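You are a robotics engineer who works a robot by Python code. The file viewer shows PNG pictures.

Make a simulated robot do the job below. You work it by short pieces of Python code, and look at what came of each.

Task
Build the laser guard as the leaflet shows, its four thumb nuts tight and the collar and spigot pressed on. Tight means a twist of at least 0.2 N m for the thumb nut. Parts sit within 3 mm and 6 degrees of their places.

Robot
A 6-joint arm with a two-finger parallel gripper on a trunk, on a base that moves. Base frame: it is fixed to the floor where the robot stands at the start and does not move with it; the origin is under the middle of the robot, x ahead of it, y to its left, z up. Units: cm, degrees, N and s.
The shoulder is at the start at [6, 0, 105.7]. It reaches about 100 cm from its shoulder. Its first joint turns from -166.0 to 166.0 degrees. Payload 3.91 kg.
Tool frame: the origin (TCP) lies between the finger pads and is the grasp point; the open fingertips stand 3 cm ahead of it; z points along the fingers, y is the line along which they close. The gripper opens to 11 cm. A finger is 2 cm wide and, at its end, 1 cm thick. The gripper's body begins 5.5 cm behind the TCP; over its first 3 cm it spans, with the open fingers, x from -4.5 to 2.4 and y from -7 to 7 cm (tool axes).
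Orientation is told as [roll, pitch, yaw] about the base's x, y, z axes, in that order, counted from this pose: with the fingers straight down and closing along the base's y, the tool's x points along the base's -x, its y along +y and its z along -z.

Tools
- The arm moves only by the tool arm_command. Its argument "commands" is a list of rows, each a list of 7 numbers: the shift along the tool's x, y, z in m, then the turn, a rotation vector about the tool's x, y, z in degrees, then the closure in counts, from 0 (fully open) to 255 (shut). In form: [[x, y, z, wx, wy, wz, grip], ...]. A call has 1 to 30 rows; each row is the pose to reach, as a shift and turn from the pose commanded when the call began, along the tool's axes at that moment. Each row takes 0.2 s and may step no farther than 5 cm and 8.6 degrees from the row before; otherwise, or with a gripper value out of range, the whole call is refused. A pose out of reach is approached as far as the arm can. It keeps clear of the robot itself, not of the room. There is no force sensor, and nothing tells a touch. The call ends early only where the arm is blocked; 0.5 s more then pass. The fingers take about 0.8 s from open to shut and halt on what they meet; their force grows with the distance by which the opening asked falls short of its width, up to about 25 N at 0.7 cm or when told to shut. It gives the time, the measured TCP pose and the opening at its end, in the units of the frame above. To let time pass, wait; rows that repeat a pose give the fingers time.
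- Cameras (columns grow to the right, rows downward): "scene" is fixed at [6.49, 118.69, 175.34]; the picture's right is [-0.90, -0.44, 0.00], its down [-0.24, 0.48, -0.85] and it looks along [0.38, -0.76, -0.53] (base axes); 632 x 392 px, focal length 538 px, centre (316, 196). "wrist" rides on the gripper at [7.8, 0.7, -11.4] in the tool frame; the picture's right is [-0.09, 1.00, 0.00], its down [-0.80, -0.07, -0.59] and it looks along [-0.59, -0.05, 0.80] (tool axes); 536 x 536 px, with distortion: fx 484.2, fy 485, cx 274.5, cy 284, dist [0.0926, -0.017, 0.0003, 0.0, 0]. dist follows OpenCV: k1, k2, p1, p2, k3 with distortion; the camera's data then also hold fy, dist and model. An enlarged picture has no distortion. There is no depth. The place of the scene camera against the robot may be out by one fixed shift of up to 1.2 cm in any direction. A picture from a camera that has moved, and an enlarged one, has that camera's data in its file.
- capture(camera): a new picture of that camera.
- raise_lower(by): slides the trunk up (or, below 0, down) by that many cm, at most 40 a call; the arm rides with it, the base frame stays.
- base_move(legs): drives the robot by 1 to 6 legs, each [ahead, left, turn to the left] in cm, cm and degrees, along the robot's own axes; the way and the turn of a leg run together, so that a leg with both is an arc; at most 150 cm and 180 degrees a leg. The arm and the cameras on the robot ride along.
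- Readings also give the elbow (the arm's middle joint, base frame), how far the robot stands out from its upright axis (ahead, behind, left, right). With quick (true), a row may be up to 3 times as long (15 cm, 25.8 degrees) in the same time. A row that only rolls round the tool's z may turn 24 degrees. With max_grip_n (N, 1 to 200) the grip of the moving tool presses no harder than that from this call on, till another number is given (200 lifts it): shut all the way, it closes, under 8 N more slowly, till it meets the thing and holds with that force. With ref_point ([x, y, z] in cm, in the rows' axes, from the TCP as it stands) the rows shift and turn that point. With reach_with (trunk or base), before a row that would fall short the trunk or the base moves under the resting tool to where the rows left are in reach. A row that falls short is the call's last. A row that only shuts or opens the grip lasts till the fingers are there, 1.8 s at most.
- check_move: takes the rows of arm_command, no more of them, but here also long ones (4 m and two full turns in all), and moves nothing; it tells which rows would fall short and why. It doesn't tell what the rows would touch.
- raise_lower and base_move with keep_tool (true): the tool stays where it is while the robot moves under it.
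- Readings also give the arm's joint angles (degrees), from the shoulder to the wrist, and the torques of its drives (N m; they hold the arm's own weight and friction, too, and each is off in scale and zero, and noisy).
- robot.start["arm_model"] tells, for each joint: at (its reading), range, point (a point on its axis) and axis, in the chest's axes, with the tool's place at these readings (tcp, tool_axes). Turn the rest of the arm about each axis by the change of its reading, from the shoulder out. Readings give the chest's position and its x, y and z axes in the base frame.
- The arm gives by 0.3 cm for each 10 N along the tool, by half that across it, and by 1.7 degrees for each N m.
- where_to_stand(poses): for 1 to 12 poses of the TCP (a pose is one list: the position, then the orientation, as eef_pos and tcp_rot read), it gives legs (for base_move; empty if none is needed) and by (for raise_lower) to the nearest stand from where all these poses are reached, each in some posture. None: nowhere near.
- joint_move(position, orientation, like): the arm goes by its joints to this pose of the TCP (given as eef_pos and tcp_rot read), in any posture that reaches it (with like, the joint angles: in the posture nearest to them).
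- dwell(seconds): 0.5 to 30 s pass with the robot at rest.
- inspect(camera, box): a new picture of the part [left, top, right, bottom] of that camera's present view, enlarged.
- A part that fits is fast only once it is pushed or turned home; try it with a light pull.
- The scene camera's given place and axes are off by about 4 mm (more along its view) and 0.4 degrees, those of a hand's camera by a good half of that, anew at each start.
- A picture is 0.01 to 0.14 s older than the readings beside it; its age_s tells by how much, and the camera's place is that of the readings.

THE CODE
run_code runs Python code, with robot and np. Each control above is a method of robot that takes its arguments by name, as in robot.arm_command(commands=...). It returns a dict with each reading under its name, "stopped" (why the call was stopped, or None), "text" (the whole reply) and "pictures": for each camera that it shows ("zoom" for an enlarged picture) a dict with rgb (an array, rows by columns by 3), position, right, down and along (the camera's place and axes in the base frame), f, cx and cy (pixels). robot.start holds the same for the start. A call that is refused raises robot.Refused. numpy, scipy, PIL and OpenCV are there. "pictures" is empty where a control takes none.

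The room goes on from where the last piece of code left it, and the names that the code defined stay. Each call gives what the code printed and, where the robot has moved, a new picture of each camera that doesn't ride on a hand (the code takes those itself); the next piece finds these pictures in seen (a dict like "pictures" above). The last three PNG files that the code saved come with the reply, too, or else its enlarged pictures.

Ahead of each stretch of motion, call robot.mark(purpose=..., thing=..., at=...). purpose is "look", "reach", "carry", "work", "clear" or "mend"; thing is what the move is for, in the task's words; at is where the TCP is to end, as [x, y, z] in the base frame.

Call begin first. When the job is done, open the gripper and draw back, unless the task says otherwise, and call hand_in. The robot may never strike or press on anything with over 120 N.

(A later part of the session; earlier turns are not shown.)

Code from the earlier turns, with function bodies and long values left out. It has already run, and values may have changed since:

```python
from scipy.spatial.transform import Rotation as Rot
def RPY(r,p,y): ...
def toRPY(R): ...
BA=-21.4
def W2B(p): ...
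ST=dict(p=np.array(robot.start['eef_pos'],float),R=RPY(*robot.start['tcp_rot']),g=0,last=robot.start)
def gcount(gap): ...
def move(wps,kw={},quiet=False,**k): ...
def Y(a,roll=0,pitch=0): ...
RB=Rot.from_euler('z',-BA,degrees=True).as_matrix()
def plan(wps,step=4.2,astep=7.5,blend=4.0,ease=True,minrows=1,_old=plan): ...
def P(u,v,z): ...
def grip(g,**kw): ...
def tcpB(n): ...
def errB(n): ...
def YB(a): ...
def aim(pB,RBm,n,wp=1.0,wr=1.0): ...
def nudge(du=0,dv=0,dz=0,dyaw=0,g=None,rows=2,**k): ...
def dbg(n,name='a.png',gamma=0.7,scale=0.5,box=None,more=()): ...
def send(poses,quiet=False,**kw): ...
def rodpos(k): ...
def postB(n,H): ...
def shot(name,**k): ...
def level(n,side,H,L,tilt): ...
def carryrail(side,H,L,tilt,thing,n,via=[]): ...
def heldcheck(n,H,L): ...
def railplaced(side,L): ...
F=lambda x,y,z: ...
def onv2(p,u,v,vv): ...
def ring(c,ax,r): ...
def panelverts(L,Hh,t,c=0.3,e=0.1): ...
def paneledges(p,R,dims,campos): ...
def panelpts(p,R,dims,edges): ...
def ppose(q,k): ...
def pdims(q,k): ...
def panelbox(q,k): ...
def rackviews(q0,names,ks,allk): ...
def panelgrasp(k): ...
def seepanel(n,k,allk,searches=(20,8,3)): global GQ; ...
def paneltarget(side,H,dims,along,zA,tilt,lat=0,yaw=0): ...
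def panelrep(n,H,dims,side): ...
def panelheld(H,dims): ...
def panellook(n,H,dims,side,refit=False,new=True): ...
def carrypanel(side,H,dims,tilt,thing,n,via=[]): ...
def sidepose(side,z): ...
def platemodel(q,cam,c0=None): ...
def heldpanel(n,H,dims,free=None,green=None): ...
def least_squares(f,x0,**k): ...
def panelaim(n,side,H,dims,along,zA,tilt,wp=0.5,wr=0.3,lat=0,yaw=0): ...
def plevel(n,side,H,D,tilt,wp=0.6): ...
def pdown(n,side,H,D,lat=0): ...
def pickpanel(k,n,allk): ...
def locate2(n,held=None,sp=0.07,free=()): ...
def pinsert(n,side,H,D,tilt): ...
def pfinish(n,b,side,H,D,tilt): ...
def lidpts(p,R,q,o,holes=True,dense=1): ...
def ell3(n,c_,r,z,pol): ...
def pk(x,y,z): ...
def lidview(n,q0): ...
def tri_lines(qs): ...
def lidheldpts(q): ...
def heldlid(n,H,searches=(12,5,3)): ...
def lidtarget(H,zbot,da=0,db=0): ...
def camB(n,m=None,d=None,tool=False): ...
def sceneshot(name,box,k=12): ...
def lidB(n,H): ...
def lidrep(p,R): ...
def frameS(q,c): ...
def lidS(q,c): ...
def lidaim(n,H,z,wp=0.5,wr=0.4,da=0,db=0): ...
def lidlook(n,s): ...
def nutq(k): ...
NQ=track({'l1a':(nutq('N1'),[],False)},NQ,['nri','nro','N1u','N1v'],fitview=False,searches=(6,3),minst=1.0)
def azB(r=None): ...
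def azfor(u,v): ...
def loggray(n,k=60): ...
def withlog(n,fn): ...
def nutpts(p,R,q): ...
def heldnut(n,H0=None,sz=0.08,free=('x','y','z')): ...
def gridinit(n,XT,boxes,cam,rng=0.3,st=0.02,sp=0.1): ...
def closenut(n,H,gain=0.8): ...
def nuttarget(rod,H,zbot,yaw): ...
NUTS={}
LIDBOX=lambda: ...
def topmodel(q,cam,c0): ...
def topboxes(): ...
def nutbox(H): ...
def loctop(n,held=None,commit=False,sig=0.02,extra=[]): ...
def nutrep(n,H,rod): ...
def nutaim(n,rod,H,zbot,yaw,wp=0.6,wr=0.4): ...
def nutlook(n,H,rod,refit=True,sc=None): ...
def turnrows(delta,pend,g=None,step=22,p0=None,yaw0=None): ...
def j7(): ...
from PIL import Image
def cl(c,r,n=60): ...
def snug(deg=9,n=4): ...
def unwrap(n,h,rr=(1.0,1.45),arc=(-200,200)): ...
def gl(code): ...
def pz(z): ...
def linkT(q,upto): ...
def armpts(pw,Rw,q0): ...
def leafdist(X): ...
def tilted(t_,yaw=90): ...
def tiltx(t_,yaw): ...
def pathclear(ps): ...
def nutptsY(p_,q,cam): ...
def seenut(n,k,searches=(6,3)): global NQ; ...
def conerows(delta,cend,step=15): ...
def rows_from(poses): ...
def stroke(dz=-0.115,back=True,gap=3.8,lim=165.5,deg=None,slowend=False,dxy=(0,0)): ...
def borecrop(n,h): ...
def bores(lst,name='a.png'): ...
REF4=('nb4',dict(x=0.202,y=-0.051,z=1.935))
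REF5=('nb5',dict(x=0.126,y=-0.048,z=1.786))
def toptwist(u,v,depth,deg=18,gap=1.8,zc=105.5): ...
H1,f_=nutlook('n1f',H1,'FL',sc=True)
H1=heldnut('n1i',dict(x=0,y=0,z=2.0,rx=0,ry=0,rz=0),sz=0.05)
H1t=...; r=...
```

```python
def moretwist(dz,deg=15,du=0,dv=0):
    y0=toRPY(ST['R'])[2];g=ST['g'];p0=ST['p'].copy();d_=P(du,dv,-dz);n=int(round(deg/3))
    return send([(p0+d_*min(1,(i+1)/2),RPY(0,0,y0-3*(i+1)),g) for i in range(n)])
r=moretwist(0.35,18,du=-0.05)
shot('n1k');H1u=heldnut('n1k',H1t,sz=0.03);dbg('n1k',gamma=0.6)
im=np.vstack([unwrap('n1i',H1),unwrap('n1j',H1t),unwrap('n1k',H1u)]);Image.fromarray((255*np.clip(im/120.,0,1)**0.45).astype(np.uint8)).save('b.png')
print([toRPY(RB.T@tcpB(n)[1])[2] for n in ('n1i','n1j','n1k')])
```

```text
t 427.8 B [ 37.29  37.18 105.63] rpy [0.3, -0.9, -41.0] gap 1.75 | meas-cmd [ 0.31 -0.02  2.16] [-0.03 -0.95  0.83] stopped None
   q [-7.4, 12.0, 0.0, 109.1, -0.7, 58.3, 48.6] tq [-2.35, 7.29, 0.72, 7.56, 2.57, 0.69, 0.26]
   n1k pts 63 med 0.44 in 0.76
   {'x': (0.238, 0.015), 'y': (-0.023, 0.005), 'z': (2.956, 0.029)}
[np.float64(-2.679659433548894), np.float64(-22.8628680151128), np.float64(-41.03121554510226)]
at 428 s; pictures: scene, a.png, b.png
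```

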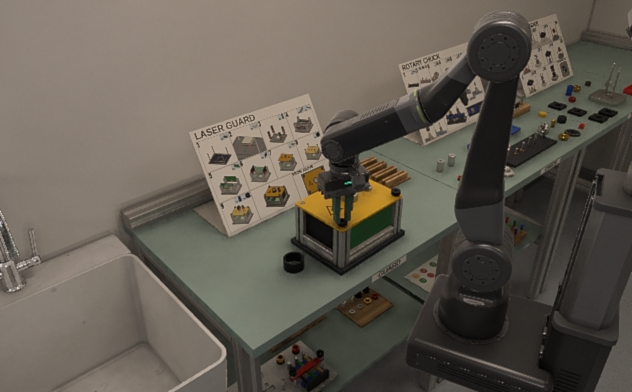

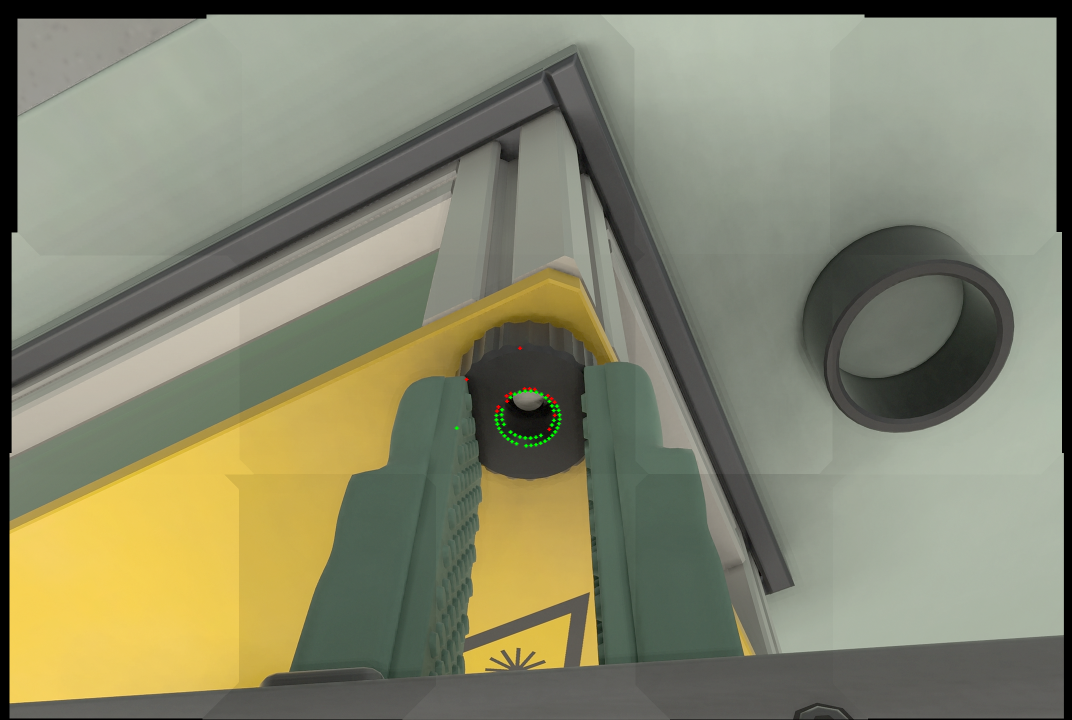

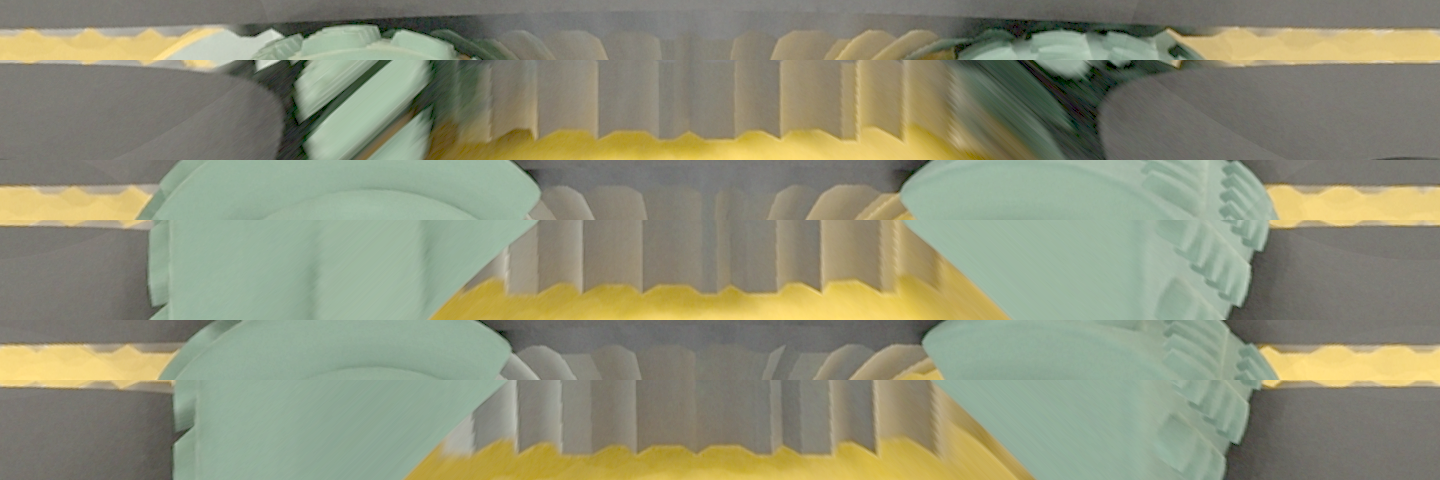

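```python
y0=toRPY(ST['R'])[2];g=ST['g'];p0=ST['p'].copy()
Tc=lambda k:RB.T@Rot.from_rotvec([0.0,1.0*k,0],degrees=True).as_matrix()@RB
rows=[(p0+P(-0.15,0.05,0.05)*min(1,(i+1)/2),Tc(min(1,(i+1)/2))@RPY(0,0,y0-3*(i+1)),g) for i in range(6)]
r=send(rows)
shot('n1l');H1v=heldnut('n1l',H1u,sz=0.03);dbg('n1l',gamma=0.6)
im=np.vstack([unwrap('n1j',H1t),unwrap('n1k',H1u),unwrap('n1l',H1v)]);Image.fromarray((255*np.clip(im/120.,0,1)**0.45).astype(np.uint8)).save('b.png')
print([toRPY(RB.T@tcpB(n)[1])[2] for n in ('n1j','n1k','n1l')])
```

```text
t 429.3 B [ 37.17  37.09 105.54] rpy [0.1, -0.3, -59.1] gap 1.69 | meas-cmd [ 0.34 -0.16  2.02] [-0.1  -1.3   0.73] stopped None
   q [-7.2, 12.2, 0.0, 108.8, -0.3, 59.0, 66.2] tq [-1.34, 7.29, 0.53, 7.01, 2.39, 0.6, 0.3]
   n1l pts 66 med 0.57 in 0.74
   {'x': (0.15, 0.016), 'y': (0.003, 0.005), 'z': (2.961, 0.029)}
[np.float64(-22.8628680151128), np.float64(-41.03121554510226), np.float64(-59.077489107349656)]
at 429 s; pictures: scene, a.png, b.png
```

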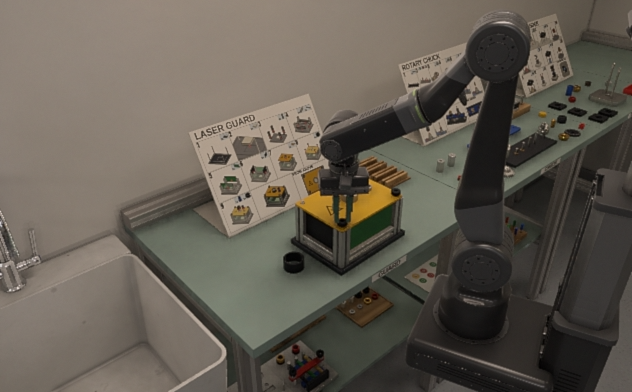

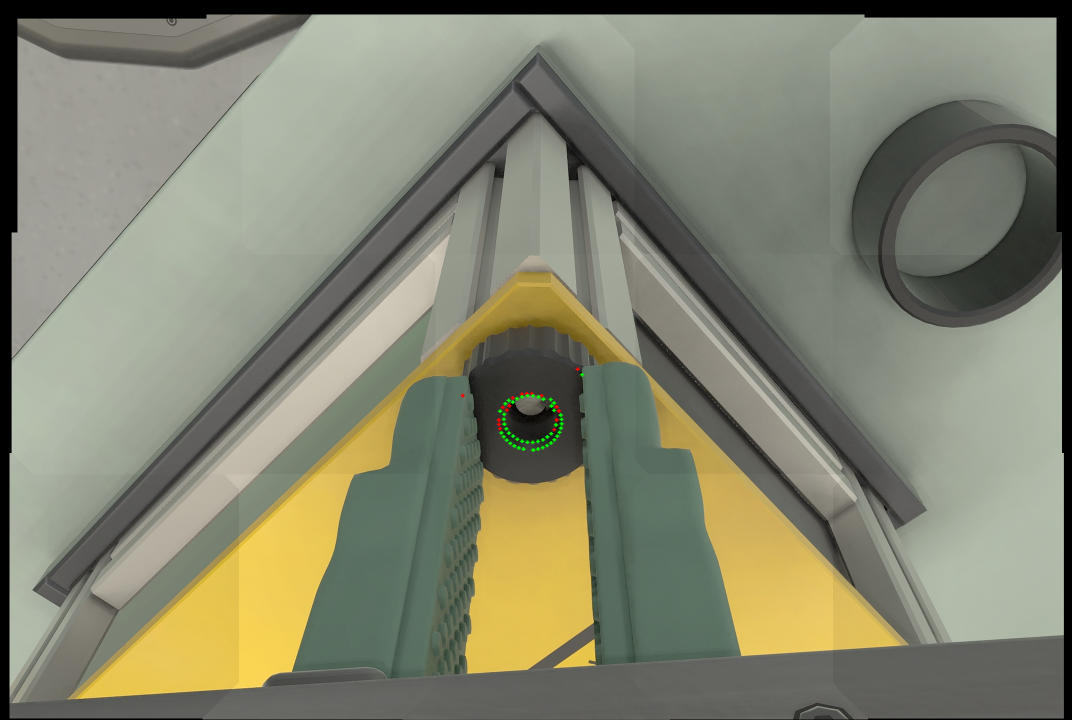

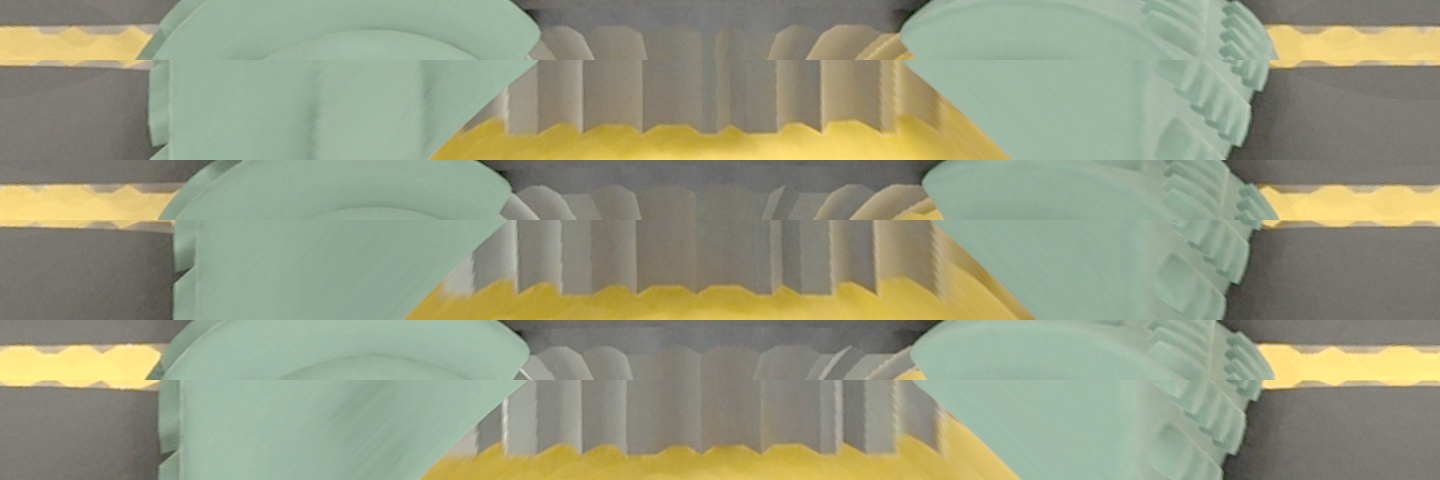

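```python
NUTS['FL']=1
robot.mark(purpose='clear',thing='thumb nut',at=P(37.2,37.1,108).tolist())
yb=toRPY(ST['R'])[2]-BA
r=move([(P(37.1,37.15,107.0),Y(yb),None)],step=1.3,quiet=True)
robot.mark(purpose='reach',thing='thumb nut',at=P(NQ['N2u'],NQ['N2v'],91.3).tolist())
wps=[(P(40,35.5,109.5),Y(yb+35),gcount(4.2)),(P(50,30.5,109.5),Y(70),None),(P(59.6,25.7,109),Y(155),None),(P(NQ['N2u'],NQ['N2v'],97.5),Y(167),None)]
ps=plan(wps,blend=4,astep=14);print([tuple(np.round(RB@p_,1).tolist()+[round(toRPY(R_)[2]-BA)]) for p_,R_,_ in ps])
r=send(ps,quick=True);shot('n2a');seenut('n2a','N2');print(errB('n2a')[0])
```

```text
[(37.7, 36.8, 107.5, -31), (38.9, 36.1, 108.5, -17), (40.1, 35.5, 109.2, -3), (41.9, 34.6, 109.5, 10), (43.7, 33.6, 109.5, 24), (45.6, 32.7, 109.5, 38), (47.5, 31.8, 109.5, 52), (49.4, 30.8, 109.5, 65), (51.0, 30.0, 109.4, 79), (52.6, 29.2, 109.4, 93), (54.1, 28.4, 109.3, 106), (55.7, 27.7, 109.2, 120), (57.1, 26.9, 109.0, 134), (58.2, 26.4, 108.5, 148), (59.5, 25.7, 106.3, 158), (59.5, 25.7, 102.2, 162), (59.5, 25.6, 98.9, 165), (59.5, 25.6, 97.5, 167)]
t 435.6 B [59.73 25.59 97.48] rpy [0.1, -0.1, 145.5] gap 4.14 | meas-cmd [ 0.22 -0.04 -0.02] [-0.07  0.12 -0.1 ] stopped None
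   q [16.3, 42.2, 0.0, 78.7, 0.0, 59.1, -162.0] tq [-1.23, -13.56, 0.65, -5.83, -0.71, 0.1, 0.07]
   n2a pts 101 med 0.26 in 0.98
   {'N2u': (59.457, 0.004), 'N2v': (25.669, 0.004)}
[ 0.12435709 -0.04588969 -0.01451798]
at 436 s; pictures: scene, a.png
```

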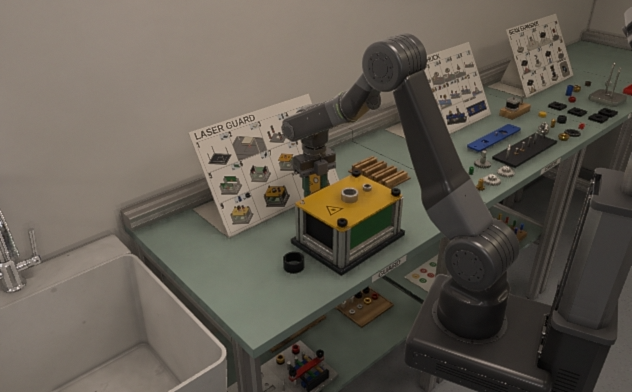

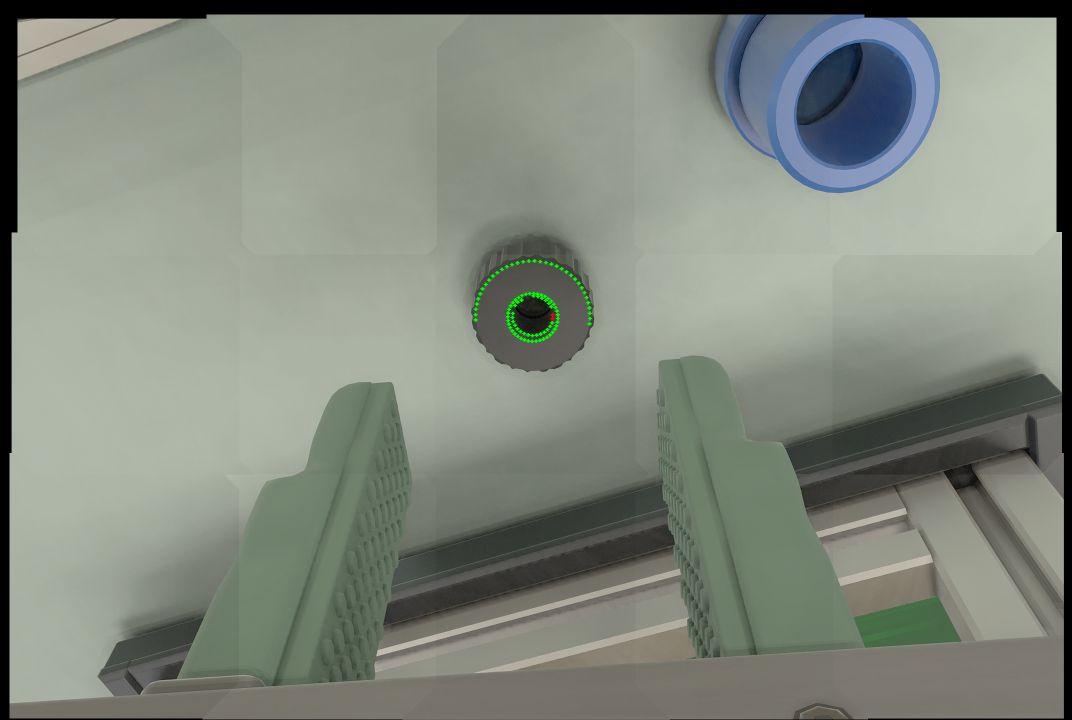

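```python
p_,R_=aim([NQ['N2u'],NQ['N2v'],91.35],YB(167),'n2a',wp=0.8,wr=0.4)
r=move([(p_,R_,None)],step=2.4);shot('n2b');print(errB('n2b')[0])
H2=heldnut('n2b',dict(x=0,y=0,z=2.0,rx=0,ry=0,rz=0));dbg('n2b',gamma=0.6)
```

```text
t 436.7 B [59.54 25.8  91.12] rpy [0.1, -0.1, 145.5] gap 4.14 | meas-cmd [ 0.18  0.1  -0.24] [-0.08  0.18 -0.13] stopped None
   q [16.0, 47.7, 0.0, 81.1, 0.0, 51.3, -161.7] tq [-0.77, -14.26, 0.72, -5.45, -0.68, 0.07, 0.02]
[ 0.2034255   0.13268686 -0.18604007]
   n2b pts 94 med 0.28 in 0.93
   {'x': (0.023, 0.025), 'y': (0.21, 0.006), 'z': (1.985, 0.045)}
at 437 s; pictures: scene, a.png
```

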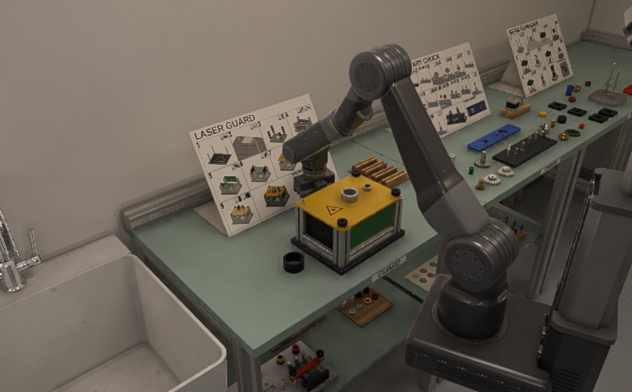

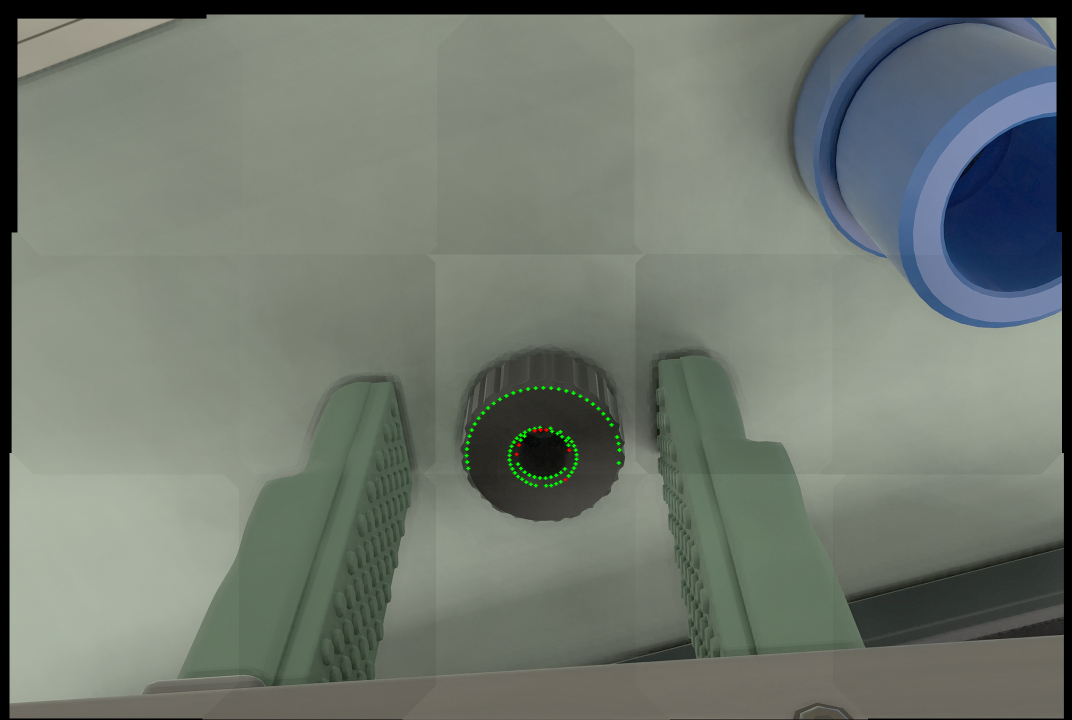

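```python
r=grip(255);assert 2.3<r['finger_gap']<2.8
H2['y']=0.0;yB=azfor(*rodpos('BL')[:2])+165
pt,Rt=nuttarget('BL',H2,103.0,yB)
robot.mark(purpose='carry',thing='thumb nut',at=(RB.T@nuttarget('BL',H2,101.4,yB)[0]).tolist())
wps=[(P(59.4,25.8,103),None,None),(P(57,31,108.3),Y(173),None),(P(pt[0]+0.2,pt[1]-0.4,108.2),Y(yB-1),None),(RB.T@(pt-[0.1,0,-0.1]),RB.T@Rt,None)]
ps=plan(wps,blend=4);print([tuple(np.round(RB@p_,1).tolist()) for p_,_,_ in ps])
r=send(ps);H2,f_=nutlook('n2c',H2,'BL',sc=True)
```

```text
t 437.8 B [59.56 25.81 91.14] rpy [-0.1, -0.4, 145.3] gap 2.48 | meas-cmd [ 0.2   0.11 -0.22] [ 0.18  0.43 -0.33] stopped None
   q [16.1, 47.7, 0.0, 80.9, 0.0, 51.5, -161.7] tq [-1.2, -14.72, 0.59, -5.06, -0.65, 0.07, 0.05]
[(59.4, 25.7, 93.4), (59.4, 25.8, 97.1), (59.4, 25.9, 100.7), (58.8, 27.1, 104.1), (57.7, 29.5, 106.7), (55.8, 32.3, 108.1), (53.3, 35.0, 108.2), (51.4, 37.0, 107.8), (51.1, 37.4, 106.6)]
t 440.0 B [ 51.34  37.19 106.49] rpy [-0.1, 0.1, 163.3] gap 2.48 | meas-cmd [ 0.2  -0.2  -0.09] [ 0.11 -0.09  0.05] stopped None
   q [1.3, 27.2, 0.0, 86.7, 0.1, 65.9, -164.8] tq [-0.85, -10.57, 0.84, -6.2, -0.7, -0.04, 0.02]
   n2c pts 88 med 0.33 in 0.93
   {'x': (0.025, 0.018), 'y': (-0.003, 0.004), 'z': (1.982, 0.033)}
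   n2c pts 33 med 0.09 in 1.0 d [ 0.083  0.007 -0.03  -0.005 -0.004 -0.017] +- [0.03  0.022 0.066]
   {'lda': (0.047, 0.019), 'ldb': (0.019, 0.019), 'la': (0.107, 0.053)}
   nut foot - rod tip [ 0.226 -0.195  1.366] top z 104.5 tilt [-0.08 -0.13]
   err [ 0.321 -0.206 -0.103]
at 440 s; pictures: scene, a.png, b.png
```

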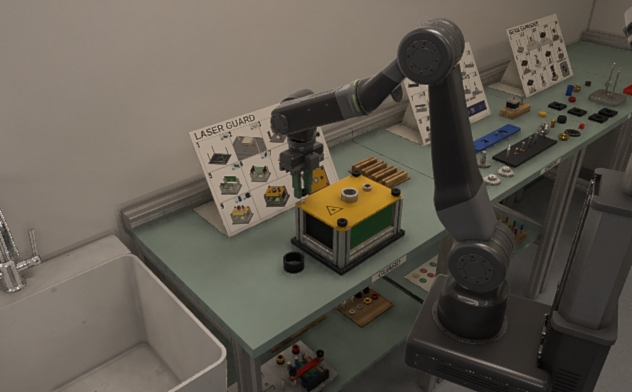

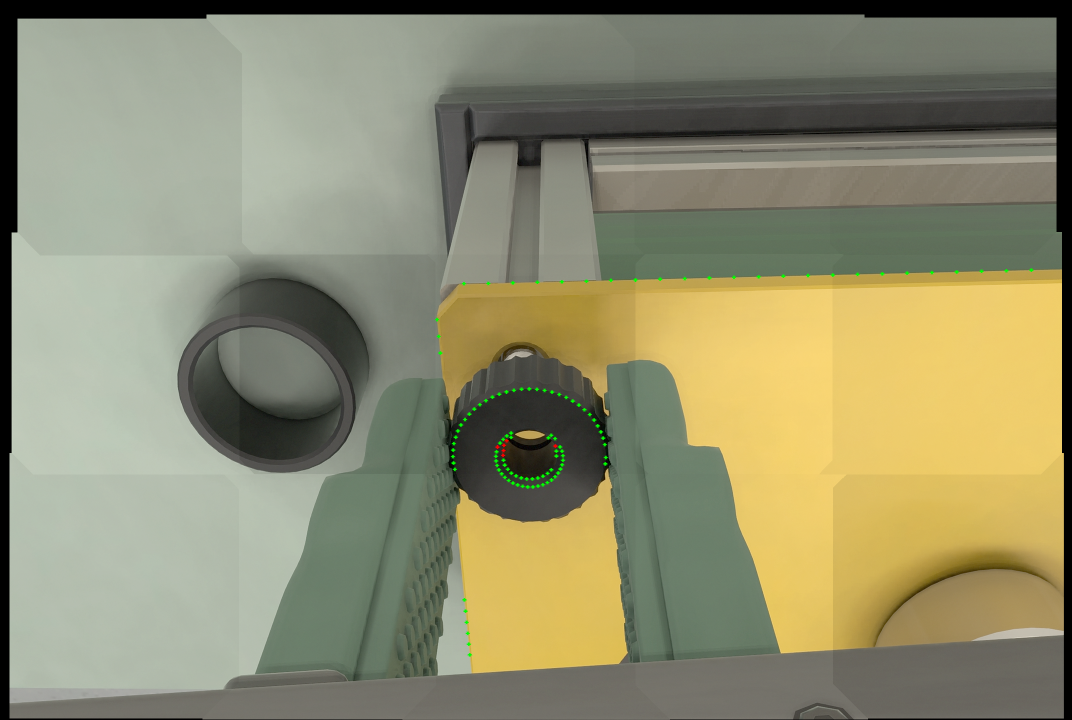

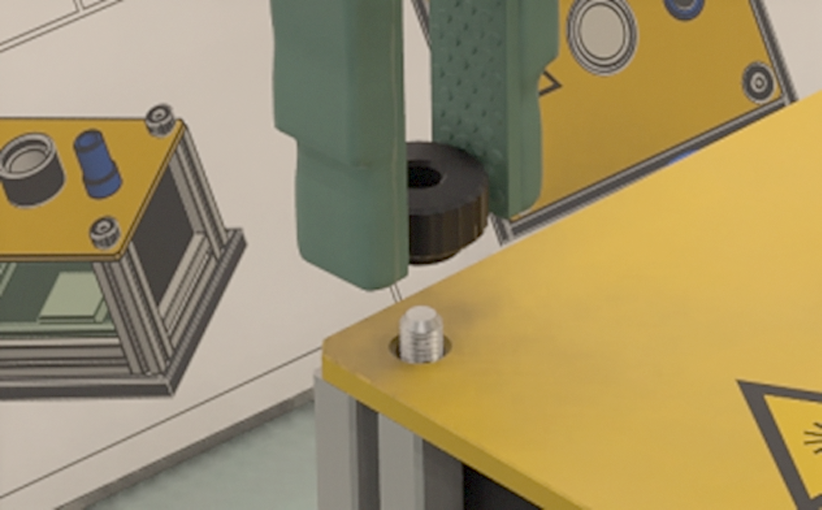

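```python
r=move([nutaim('n2c','BL',H2,101.9,yB,wp=0.85)],step=0.8);H2,f_=nutlook('n2d',H2,'BL',sc=True)
```

```text
t 440.8 B [ 51.13  37.47 105.38] rpy [-0.1, 0.1, 163.3] gap 2.48 | meas-cmd [ 0.17 -0.09 -0.09] [ 0.16 -0.12  0.06] stopped None
   q [0.9, 27.9, 0.0, 87.8, 0.1, 64.0, -164.4] tq [-1.38, -10.75, 0.72, -6.21, -0.75, -0.06, 0.08]
   n2d pts 95 med 0.45 in 0.87
   {'x': (0.03, 0.018), 'y': (-0.002, 0.004), 'z': (1.973, 0.033)}
   n2d pts 33 med 0.08 in 0.97 d [ 0.05  -0.09  -0.03  -0.005 -0.002 -0.001] +- [0.031 0.022 0.065]
   {'lda': (0.05, 0.019), 'ldb': (0.026, 0.019), 'la': (0.074, 0.054)}
   nut foot - rod tip [0.063 0.003 0.241] top z 103.375 tilt [-0.09 -0.11]
   err [ 0.325 -0.178 -0.122]
at 441 s; pictures: scene, a.png, b.png
```

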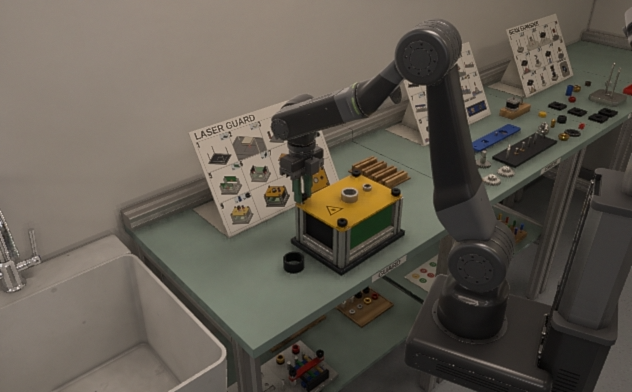

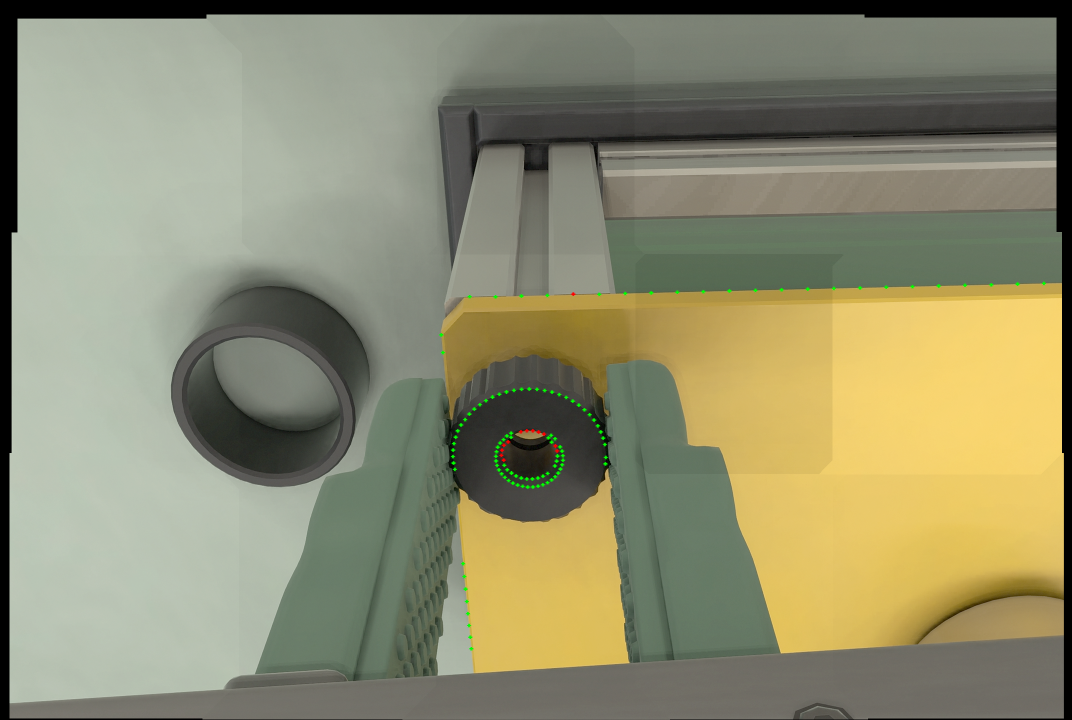

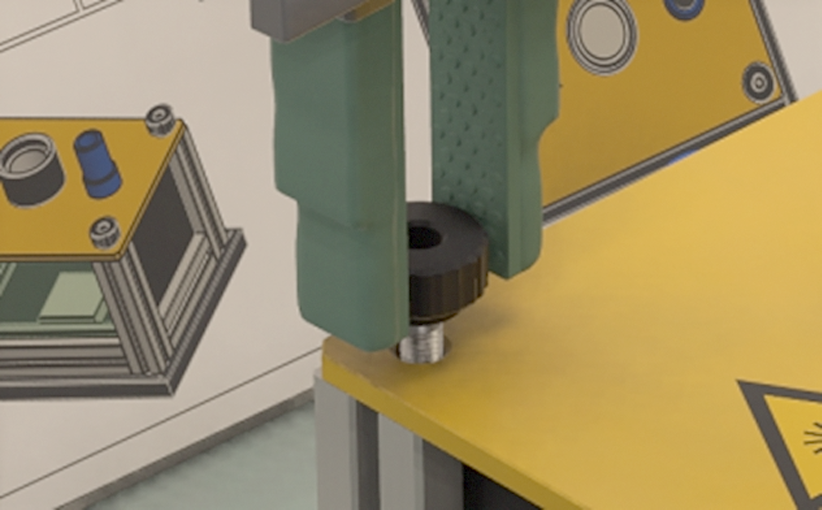

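```python
robot.mark(purpose='work',thing='thumb nut',at=(ST['p']+[0,0,-1.1]).tolist())
r=nudge(du=-0.03,dz=-0.82,rows=3);H2,f_=nutlook('n2e',H2,'BL')
assert np.hypot(f_[0],f_[1])<0.2 and f_[2]<-0.12
r=send(turnrows(-(165.5-j7()),ST['p']+P(0.05,-0.05,-0.115)),quick=True);H2,f_=nutlook('n2f',H2,'BL',sc=True)
```

```text
t 441.5 B [ 51.11  37.44 104.91] rpy [-0.1, 0.4, 163.3] gap 2.48 | meas-cmd [ 0.18 -0.12  0.26] [ 0.19 -0.42  0.06] stopped None
   q [0.8, 28.2, 0.0, 88.3, -0.1, 63.2, -164.2] tq [-1.42, -7.89, 0.6, -4.42, 0.02, 0.3, 0.03]
   n2e pts 94 med 0.3 in 0.86
   {'x': (0.068, 0.017), 'y': (-0.002, 0.004), 'z': (1.975, 0.032)}
   n2e pts 30 med 0.07 in 0.97 d [ 0.077 -0.083 -0.039 -0.004 -0.003 -0.003] +- [0.031 0.022 0.065]
   {'lda': (0.047, 0.019), 'ldb': (0.026, 0.019), 'la': (0.082, 0.056)}
   nut foot - rod tip [ 0.041  0.008 -0.196] top z 102.938 tilt [-0.3  -0.01]
   err [ 0.282 -0.17   0.263]
t 445.2 B [ 51.14  37.41 104.87] rpy [0.3, 0.0, -166.5] gap 2.47 | meas-cmd [ 0.15 -0.1   0.34] [-0.25 -0.17 -0.04] stopped None
   q [0.8, 28.3, 0.0, 88.4, -0.3, 63.0, 165.7] tq [-2.32, -8.54, 0.32, -4.06, -0.17, 0.16, 0.05]
   n2f pts 94 med 0.45 in 0.89
   {'x': (0.053, 0.019), 'y': (-0.001, 0.004), 'z': (1.944, 0.034)}
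   n2f pts 26 med 0.92 in 0.58 d [ 0.086  0.013 -0.03   0.015 -0.003  0.044] +- [0.029 0.024 0.066]
   {'lda': (0.047, 0.019), 'ldb': (0.018, 0.019), 'la': (-0.049, 0.072)}
   nut foot - rod tip [ 0.084  0.136 -0.314] top z 102.82 tilt [-0.35  0.21]
   err [ 0.297 -0.002  0.23 ]
at 445 s; pictures: scene, a.png, b.png
```

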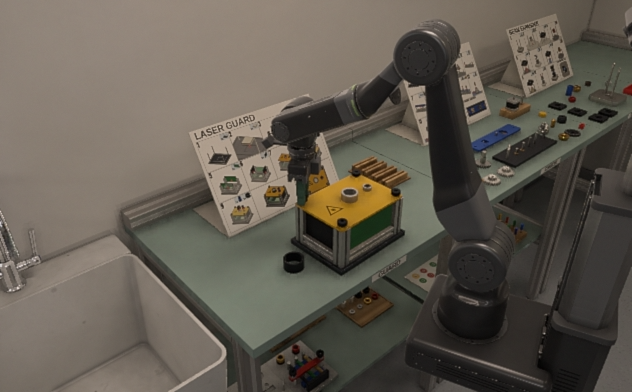

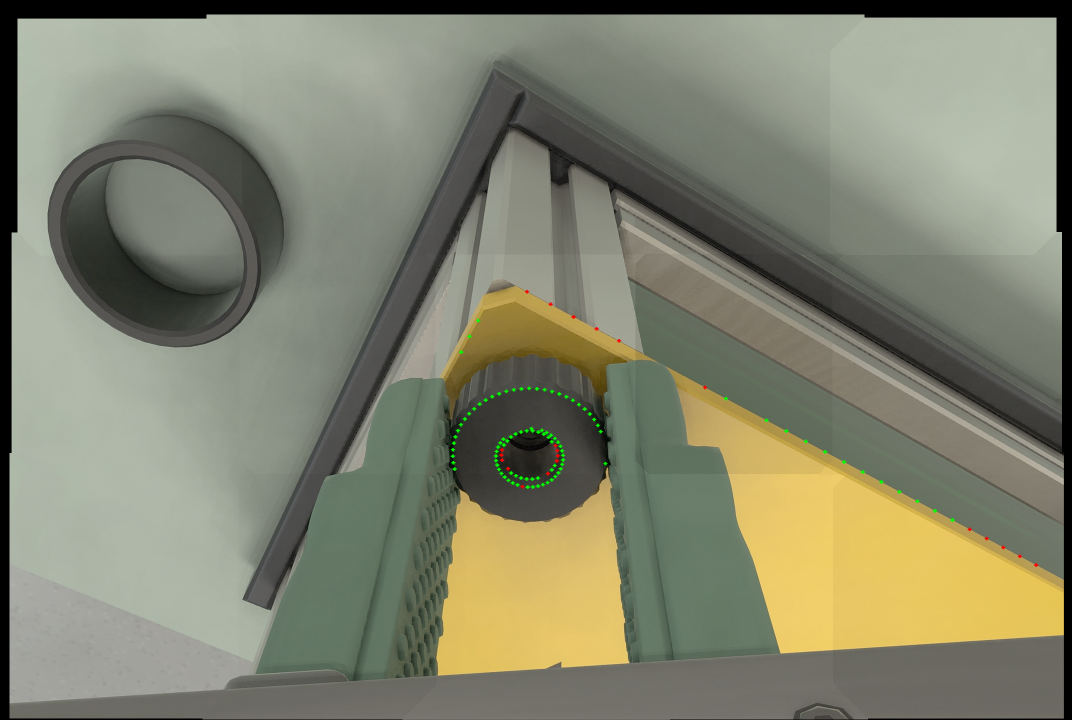

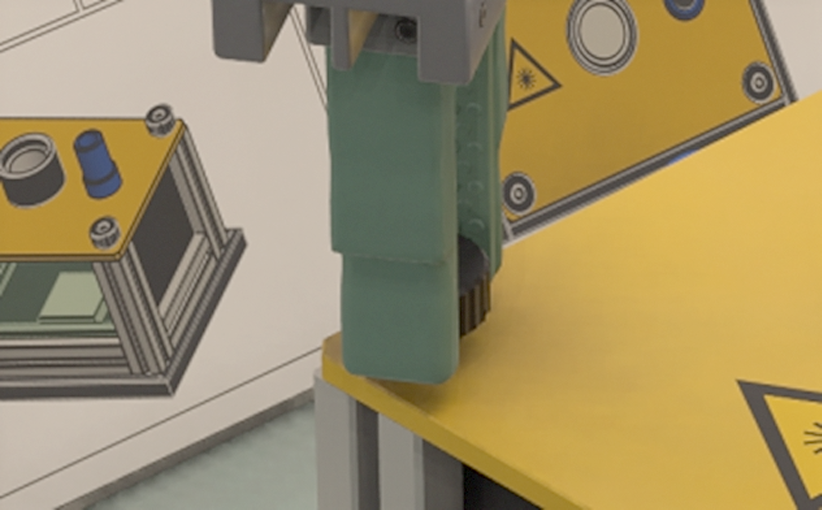

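```python
grip(gcount(3.8),quiet=True)
send(turnrows(j7()+165.5,ST['p']+P(0.03,-0.05,0.34)),quick=True)
r=stroke()
if r['joint torques'][6]<0.15: r=stroke()
if r['joint torques'][6]<0.15: r=stroke(slowend=True)
shot('n2h');H2=heldnut('n2h',dict(x=0,y=0,z=2.0,rx=0,ry=0,rz=0),sz=0.1);print(postB('n2h',H2)[0],W2B(ST['p']))
bores([REF4,REF5,('n2h',H2)])
```

```text
t 449.6 B [ 51.09  37.41 105.  ] rpy [-0.1, 0.1, 164.6] gap 3.76 | meas-cmd [ 0.08 -0.04  0.13] [ 0.11 -0.09  0.16] stopped None
   q [0.9, 28.2, 0.0, 88.3, 0.1, 63.4, -165.8] tq [-1.01, -10.38, 0.62, -5.96, -0.67, -0.04, 0.0]
t 453.9 B [ 51.13  37.47 104.77] rpy [0.2, 0.1, -167.1] gap 2.46 | meas-cmd [0.12 0.01 0.01] [-0.11 -0.2  -0.14] stopped None
   q [0.8, 28.3, 0.0, 88.5, -0.2, 63.0, 166.2] tq [-2.02, -10.23, 0.57, -5.95, -0.31, 0.66, 0.01]
t 462.5 B [ 51.07  37.32 104.6 ] rpy [0.1, -0.2, -166.7] gap 2.47 | meas-cmd [ 0.05 -0.14 -0.04] [-0.2   0.11 -0.24] stopped None
   q [0.9, 28.5, 0.0, 88.4, -0.2, 63.1, 165.6] tq [-1.97, -9.89, 0.44, -7.09, -0.4, -0.81, 0.01]
t 471.8 B [ 51.24  37.35 104.44] rpy [0.0, 0.2, -167.2] gap 2.51 | meas-cmd [ 0.23 -0.1  -0.09] [ 0.11 -0.16 -0.44] stopped None
   q [0.9, 28.4, 0.0, 88.5, 0.1, 62.7, 165.9] tq [-1.78, -10.17, 0.65, -4.05, -0.23, 1.08, 0.11]
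   n2h pts 94 med 0.42 in 0.85
   {'x': (0.106, 0.026), 'y': (0.072, 0.004), 'z': (1.975, 0.045)}
[ 51.2893714   37.33718938 102.47648784] [ 51.01466406  37.45628297 104.52952706]
at 476 s; pictures: scene, a.png
```

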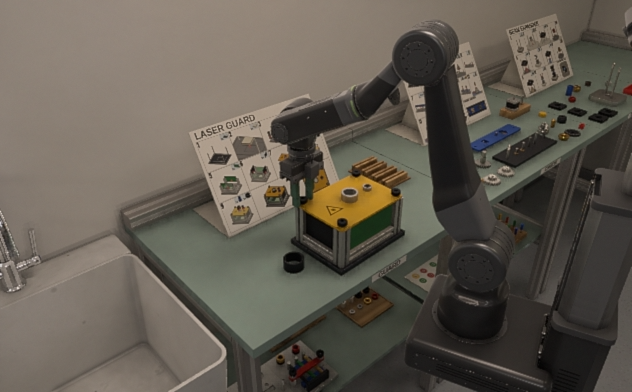

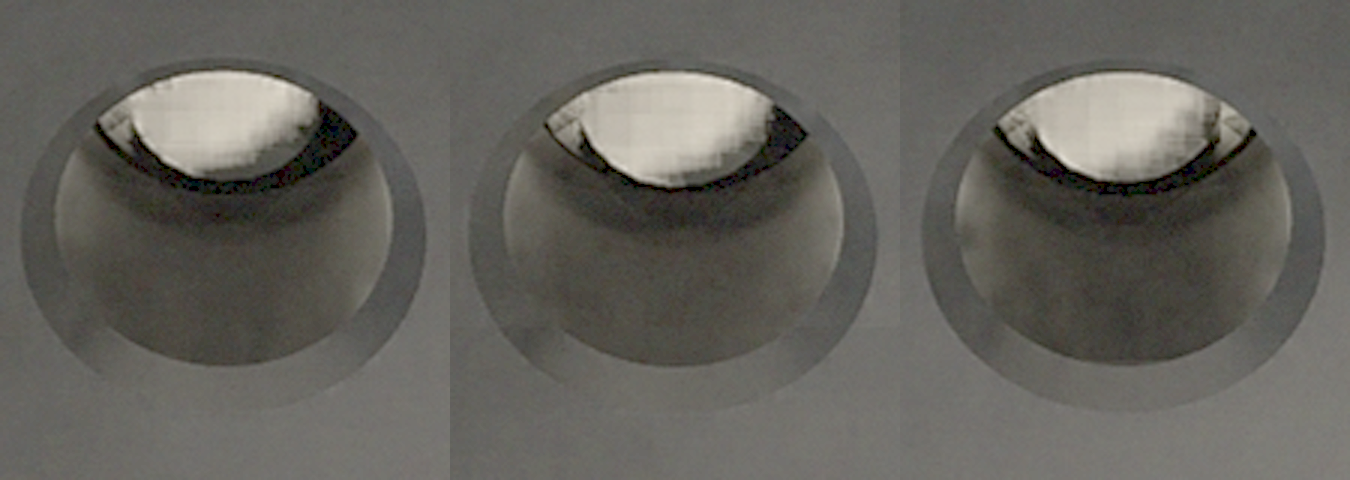

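```python
r=stroke(dz=-0.05,back=False,deg=190,slowend=True,dxy=(0.06,-0.03))
shot('n2i');H2=heldnut('n2i',dict(x=0,y=0,z=2.0,rx=0,ry=0,rz=0),sz=0.05);bores([REF4,REF5,('n2i',H2)])
if r['joint torques'][6]>=0.15:
    r=toptwist(51.07,37.43,2.2,deg=27,gap=1.6)
    shot('n2j');H2t=heldnut('n2j',dict(x=0,y=0,z=2.95,rx=0,ry=0,rz=0),sz=0.03);dbg('n2j',gamma=0.6)
    im=np.vstack([unwrap('n2i',H2),unwrap('n2j',H2t)]);Image.fromarray((255*np.clip(im/120.,0,1)**0.45).astype(np.uint8)).save('b.png')
    print([toRPY(RB.T@tcpB(n)[1])[2] for n in ('n2i','n2j')])
```

```text
t 479.9 B [ 51.2   37.39 104.51] rpy [-0.1, 0.0, -25.5] gap 2.48 | meas-cmd [ 0.12 -0.04  0.03] [-0.1   0.01  0.36] stopped None
   q [0.9, 28.8, 0.0, 88.2, -0.1, 63.1, 24.4] tq [-1.5, -10.95, 0.36, -6.18, -0.6, 0.32, 0.18]
   n2i pts 82 med 0.32 in 0.85
   {'x': (0.055, 0.018), 'y': (-0.003, 0.004), 'z': (1.992, 0.033)}
t 485.5 B [ 51.22  37.42 105.5 ] rpy [0.1, -0.7, -52.1] gap 1.51 | meas-cmd [ 0.15 -0.01  2.2 ] [-0.28 -0.65  0.76] stopped None
   q [0.8, 28.1, 0.0, 87.5, -0.5, 63.9, 51.2] tq [-1.17, 6.3, 0.61, 6.32, 1.77, -0.13, 0.27]
   n2j pts 63 med 0.74 in 0.78
   {'x': (0.175, 0.015), 'y': (0.023, 0.005), 'z': (2.948, 0.029)}
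[np.float64(-25.494111954933445), np.float64(-51.993995661620964)]
at 485 s; pictures: scene, a.png, b.png
```

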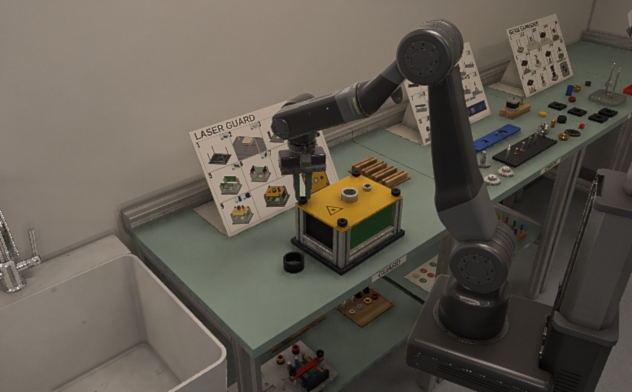

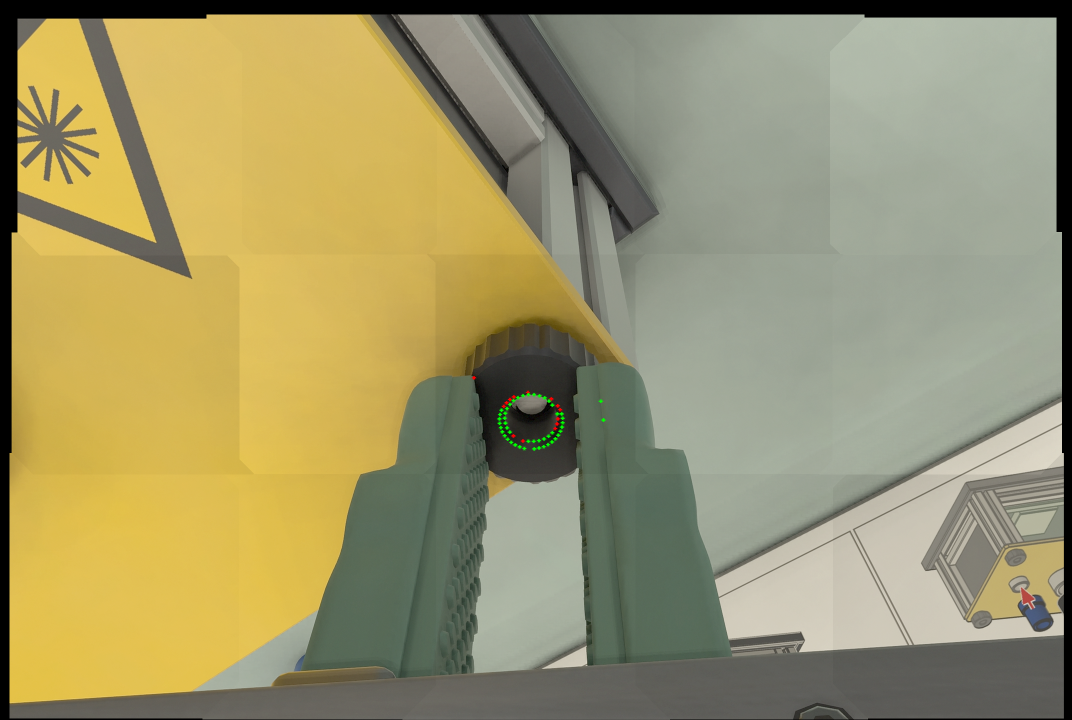

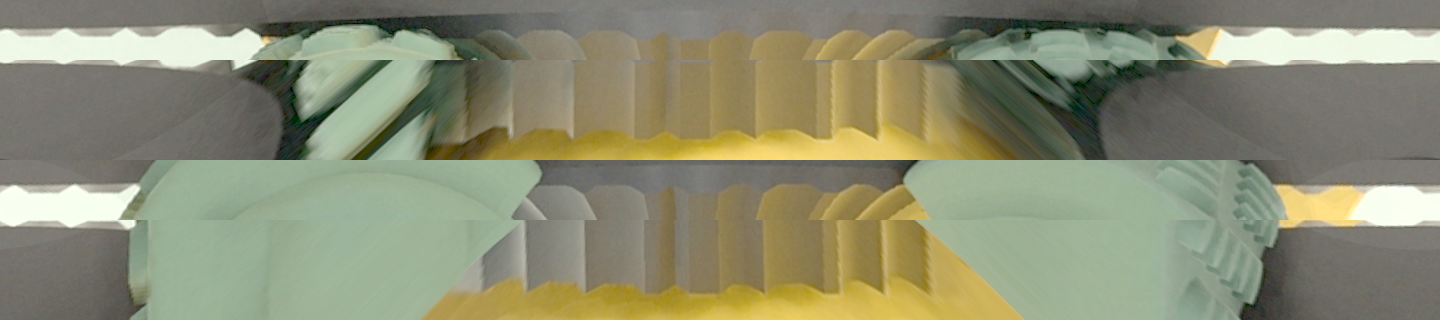

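```python
y0=toRPY(ST['R'])[2];g=ST['g'];p0=ST['p'].copy()
Tc=lambda k:RB.T@Rot.from_rotvec([0.3*k,0.8*k,0],degrees=True).as_matrix()@RB
rows=[(p0+P(-0.1,0.05,0.0)*min(1,(i+1)/2),Tc(min(1,(i+1)/2))@RPY(0,0,y0-3*(i+1)),g) for i in range(8)]
r=send(rows)
shot('n2k');H2u=heldnut('n2k',H2t,sz=0.03);dbg('n2k',gamma=0.6)
im=np.vstack([unwrap('n2i',H2),unwrap('n2j',H2t),unwrap('n2k',H2u)]);Image.fromarray((255*np.clip(im/120.,0,1)**0.45).astype(np.uint8)).save('b.png')
print([toRPY(RB.T@tcpB(n)[1])[2] for n in ('n2i','n2j','n2k')])
```

```text
t 487.3 B [ 51.35  37.36 105.55] rpy [0.2, -0.3, -75.7] gap 1.51 | meas-cmd [ 0.38 -0.12  2.25] [-0.42 -1.14  1.16] stopped None
   q [1.0, 28.3, 0.0, 87.1, -0.1, 64.5, 74.5] tq [-2.24, 6.04, 0.8, 6.76, 2.36, 0.17, 0.4]
   n2k pts 66 med 0.55 in 0.68
   {'x': (0.262, 0.015), 'y': (0.023, 0.005), 'z': (2.946, 0.029)}
[np.float64(-25.494111954933445), np.float64(-51.993995661620964), np.float64(-75.66796620255266)]
at 487 s; pictures: scene, a.png, b.png
```

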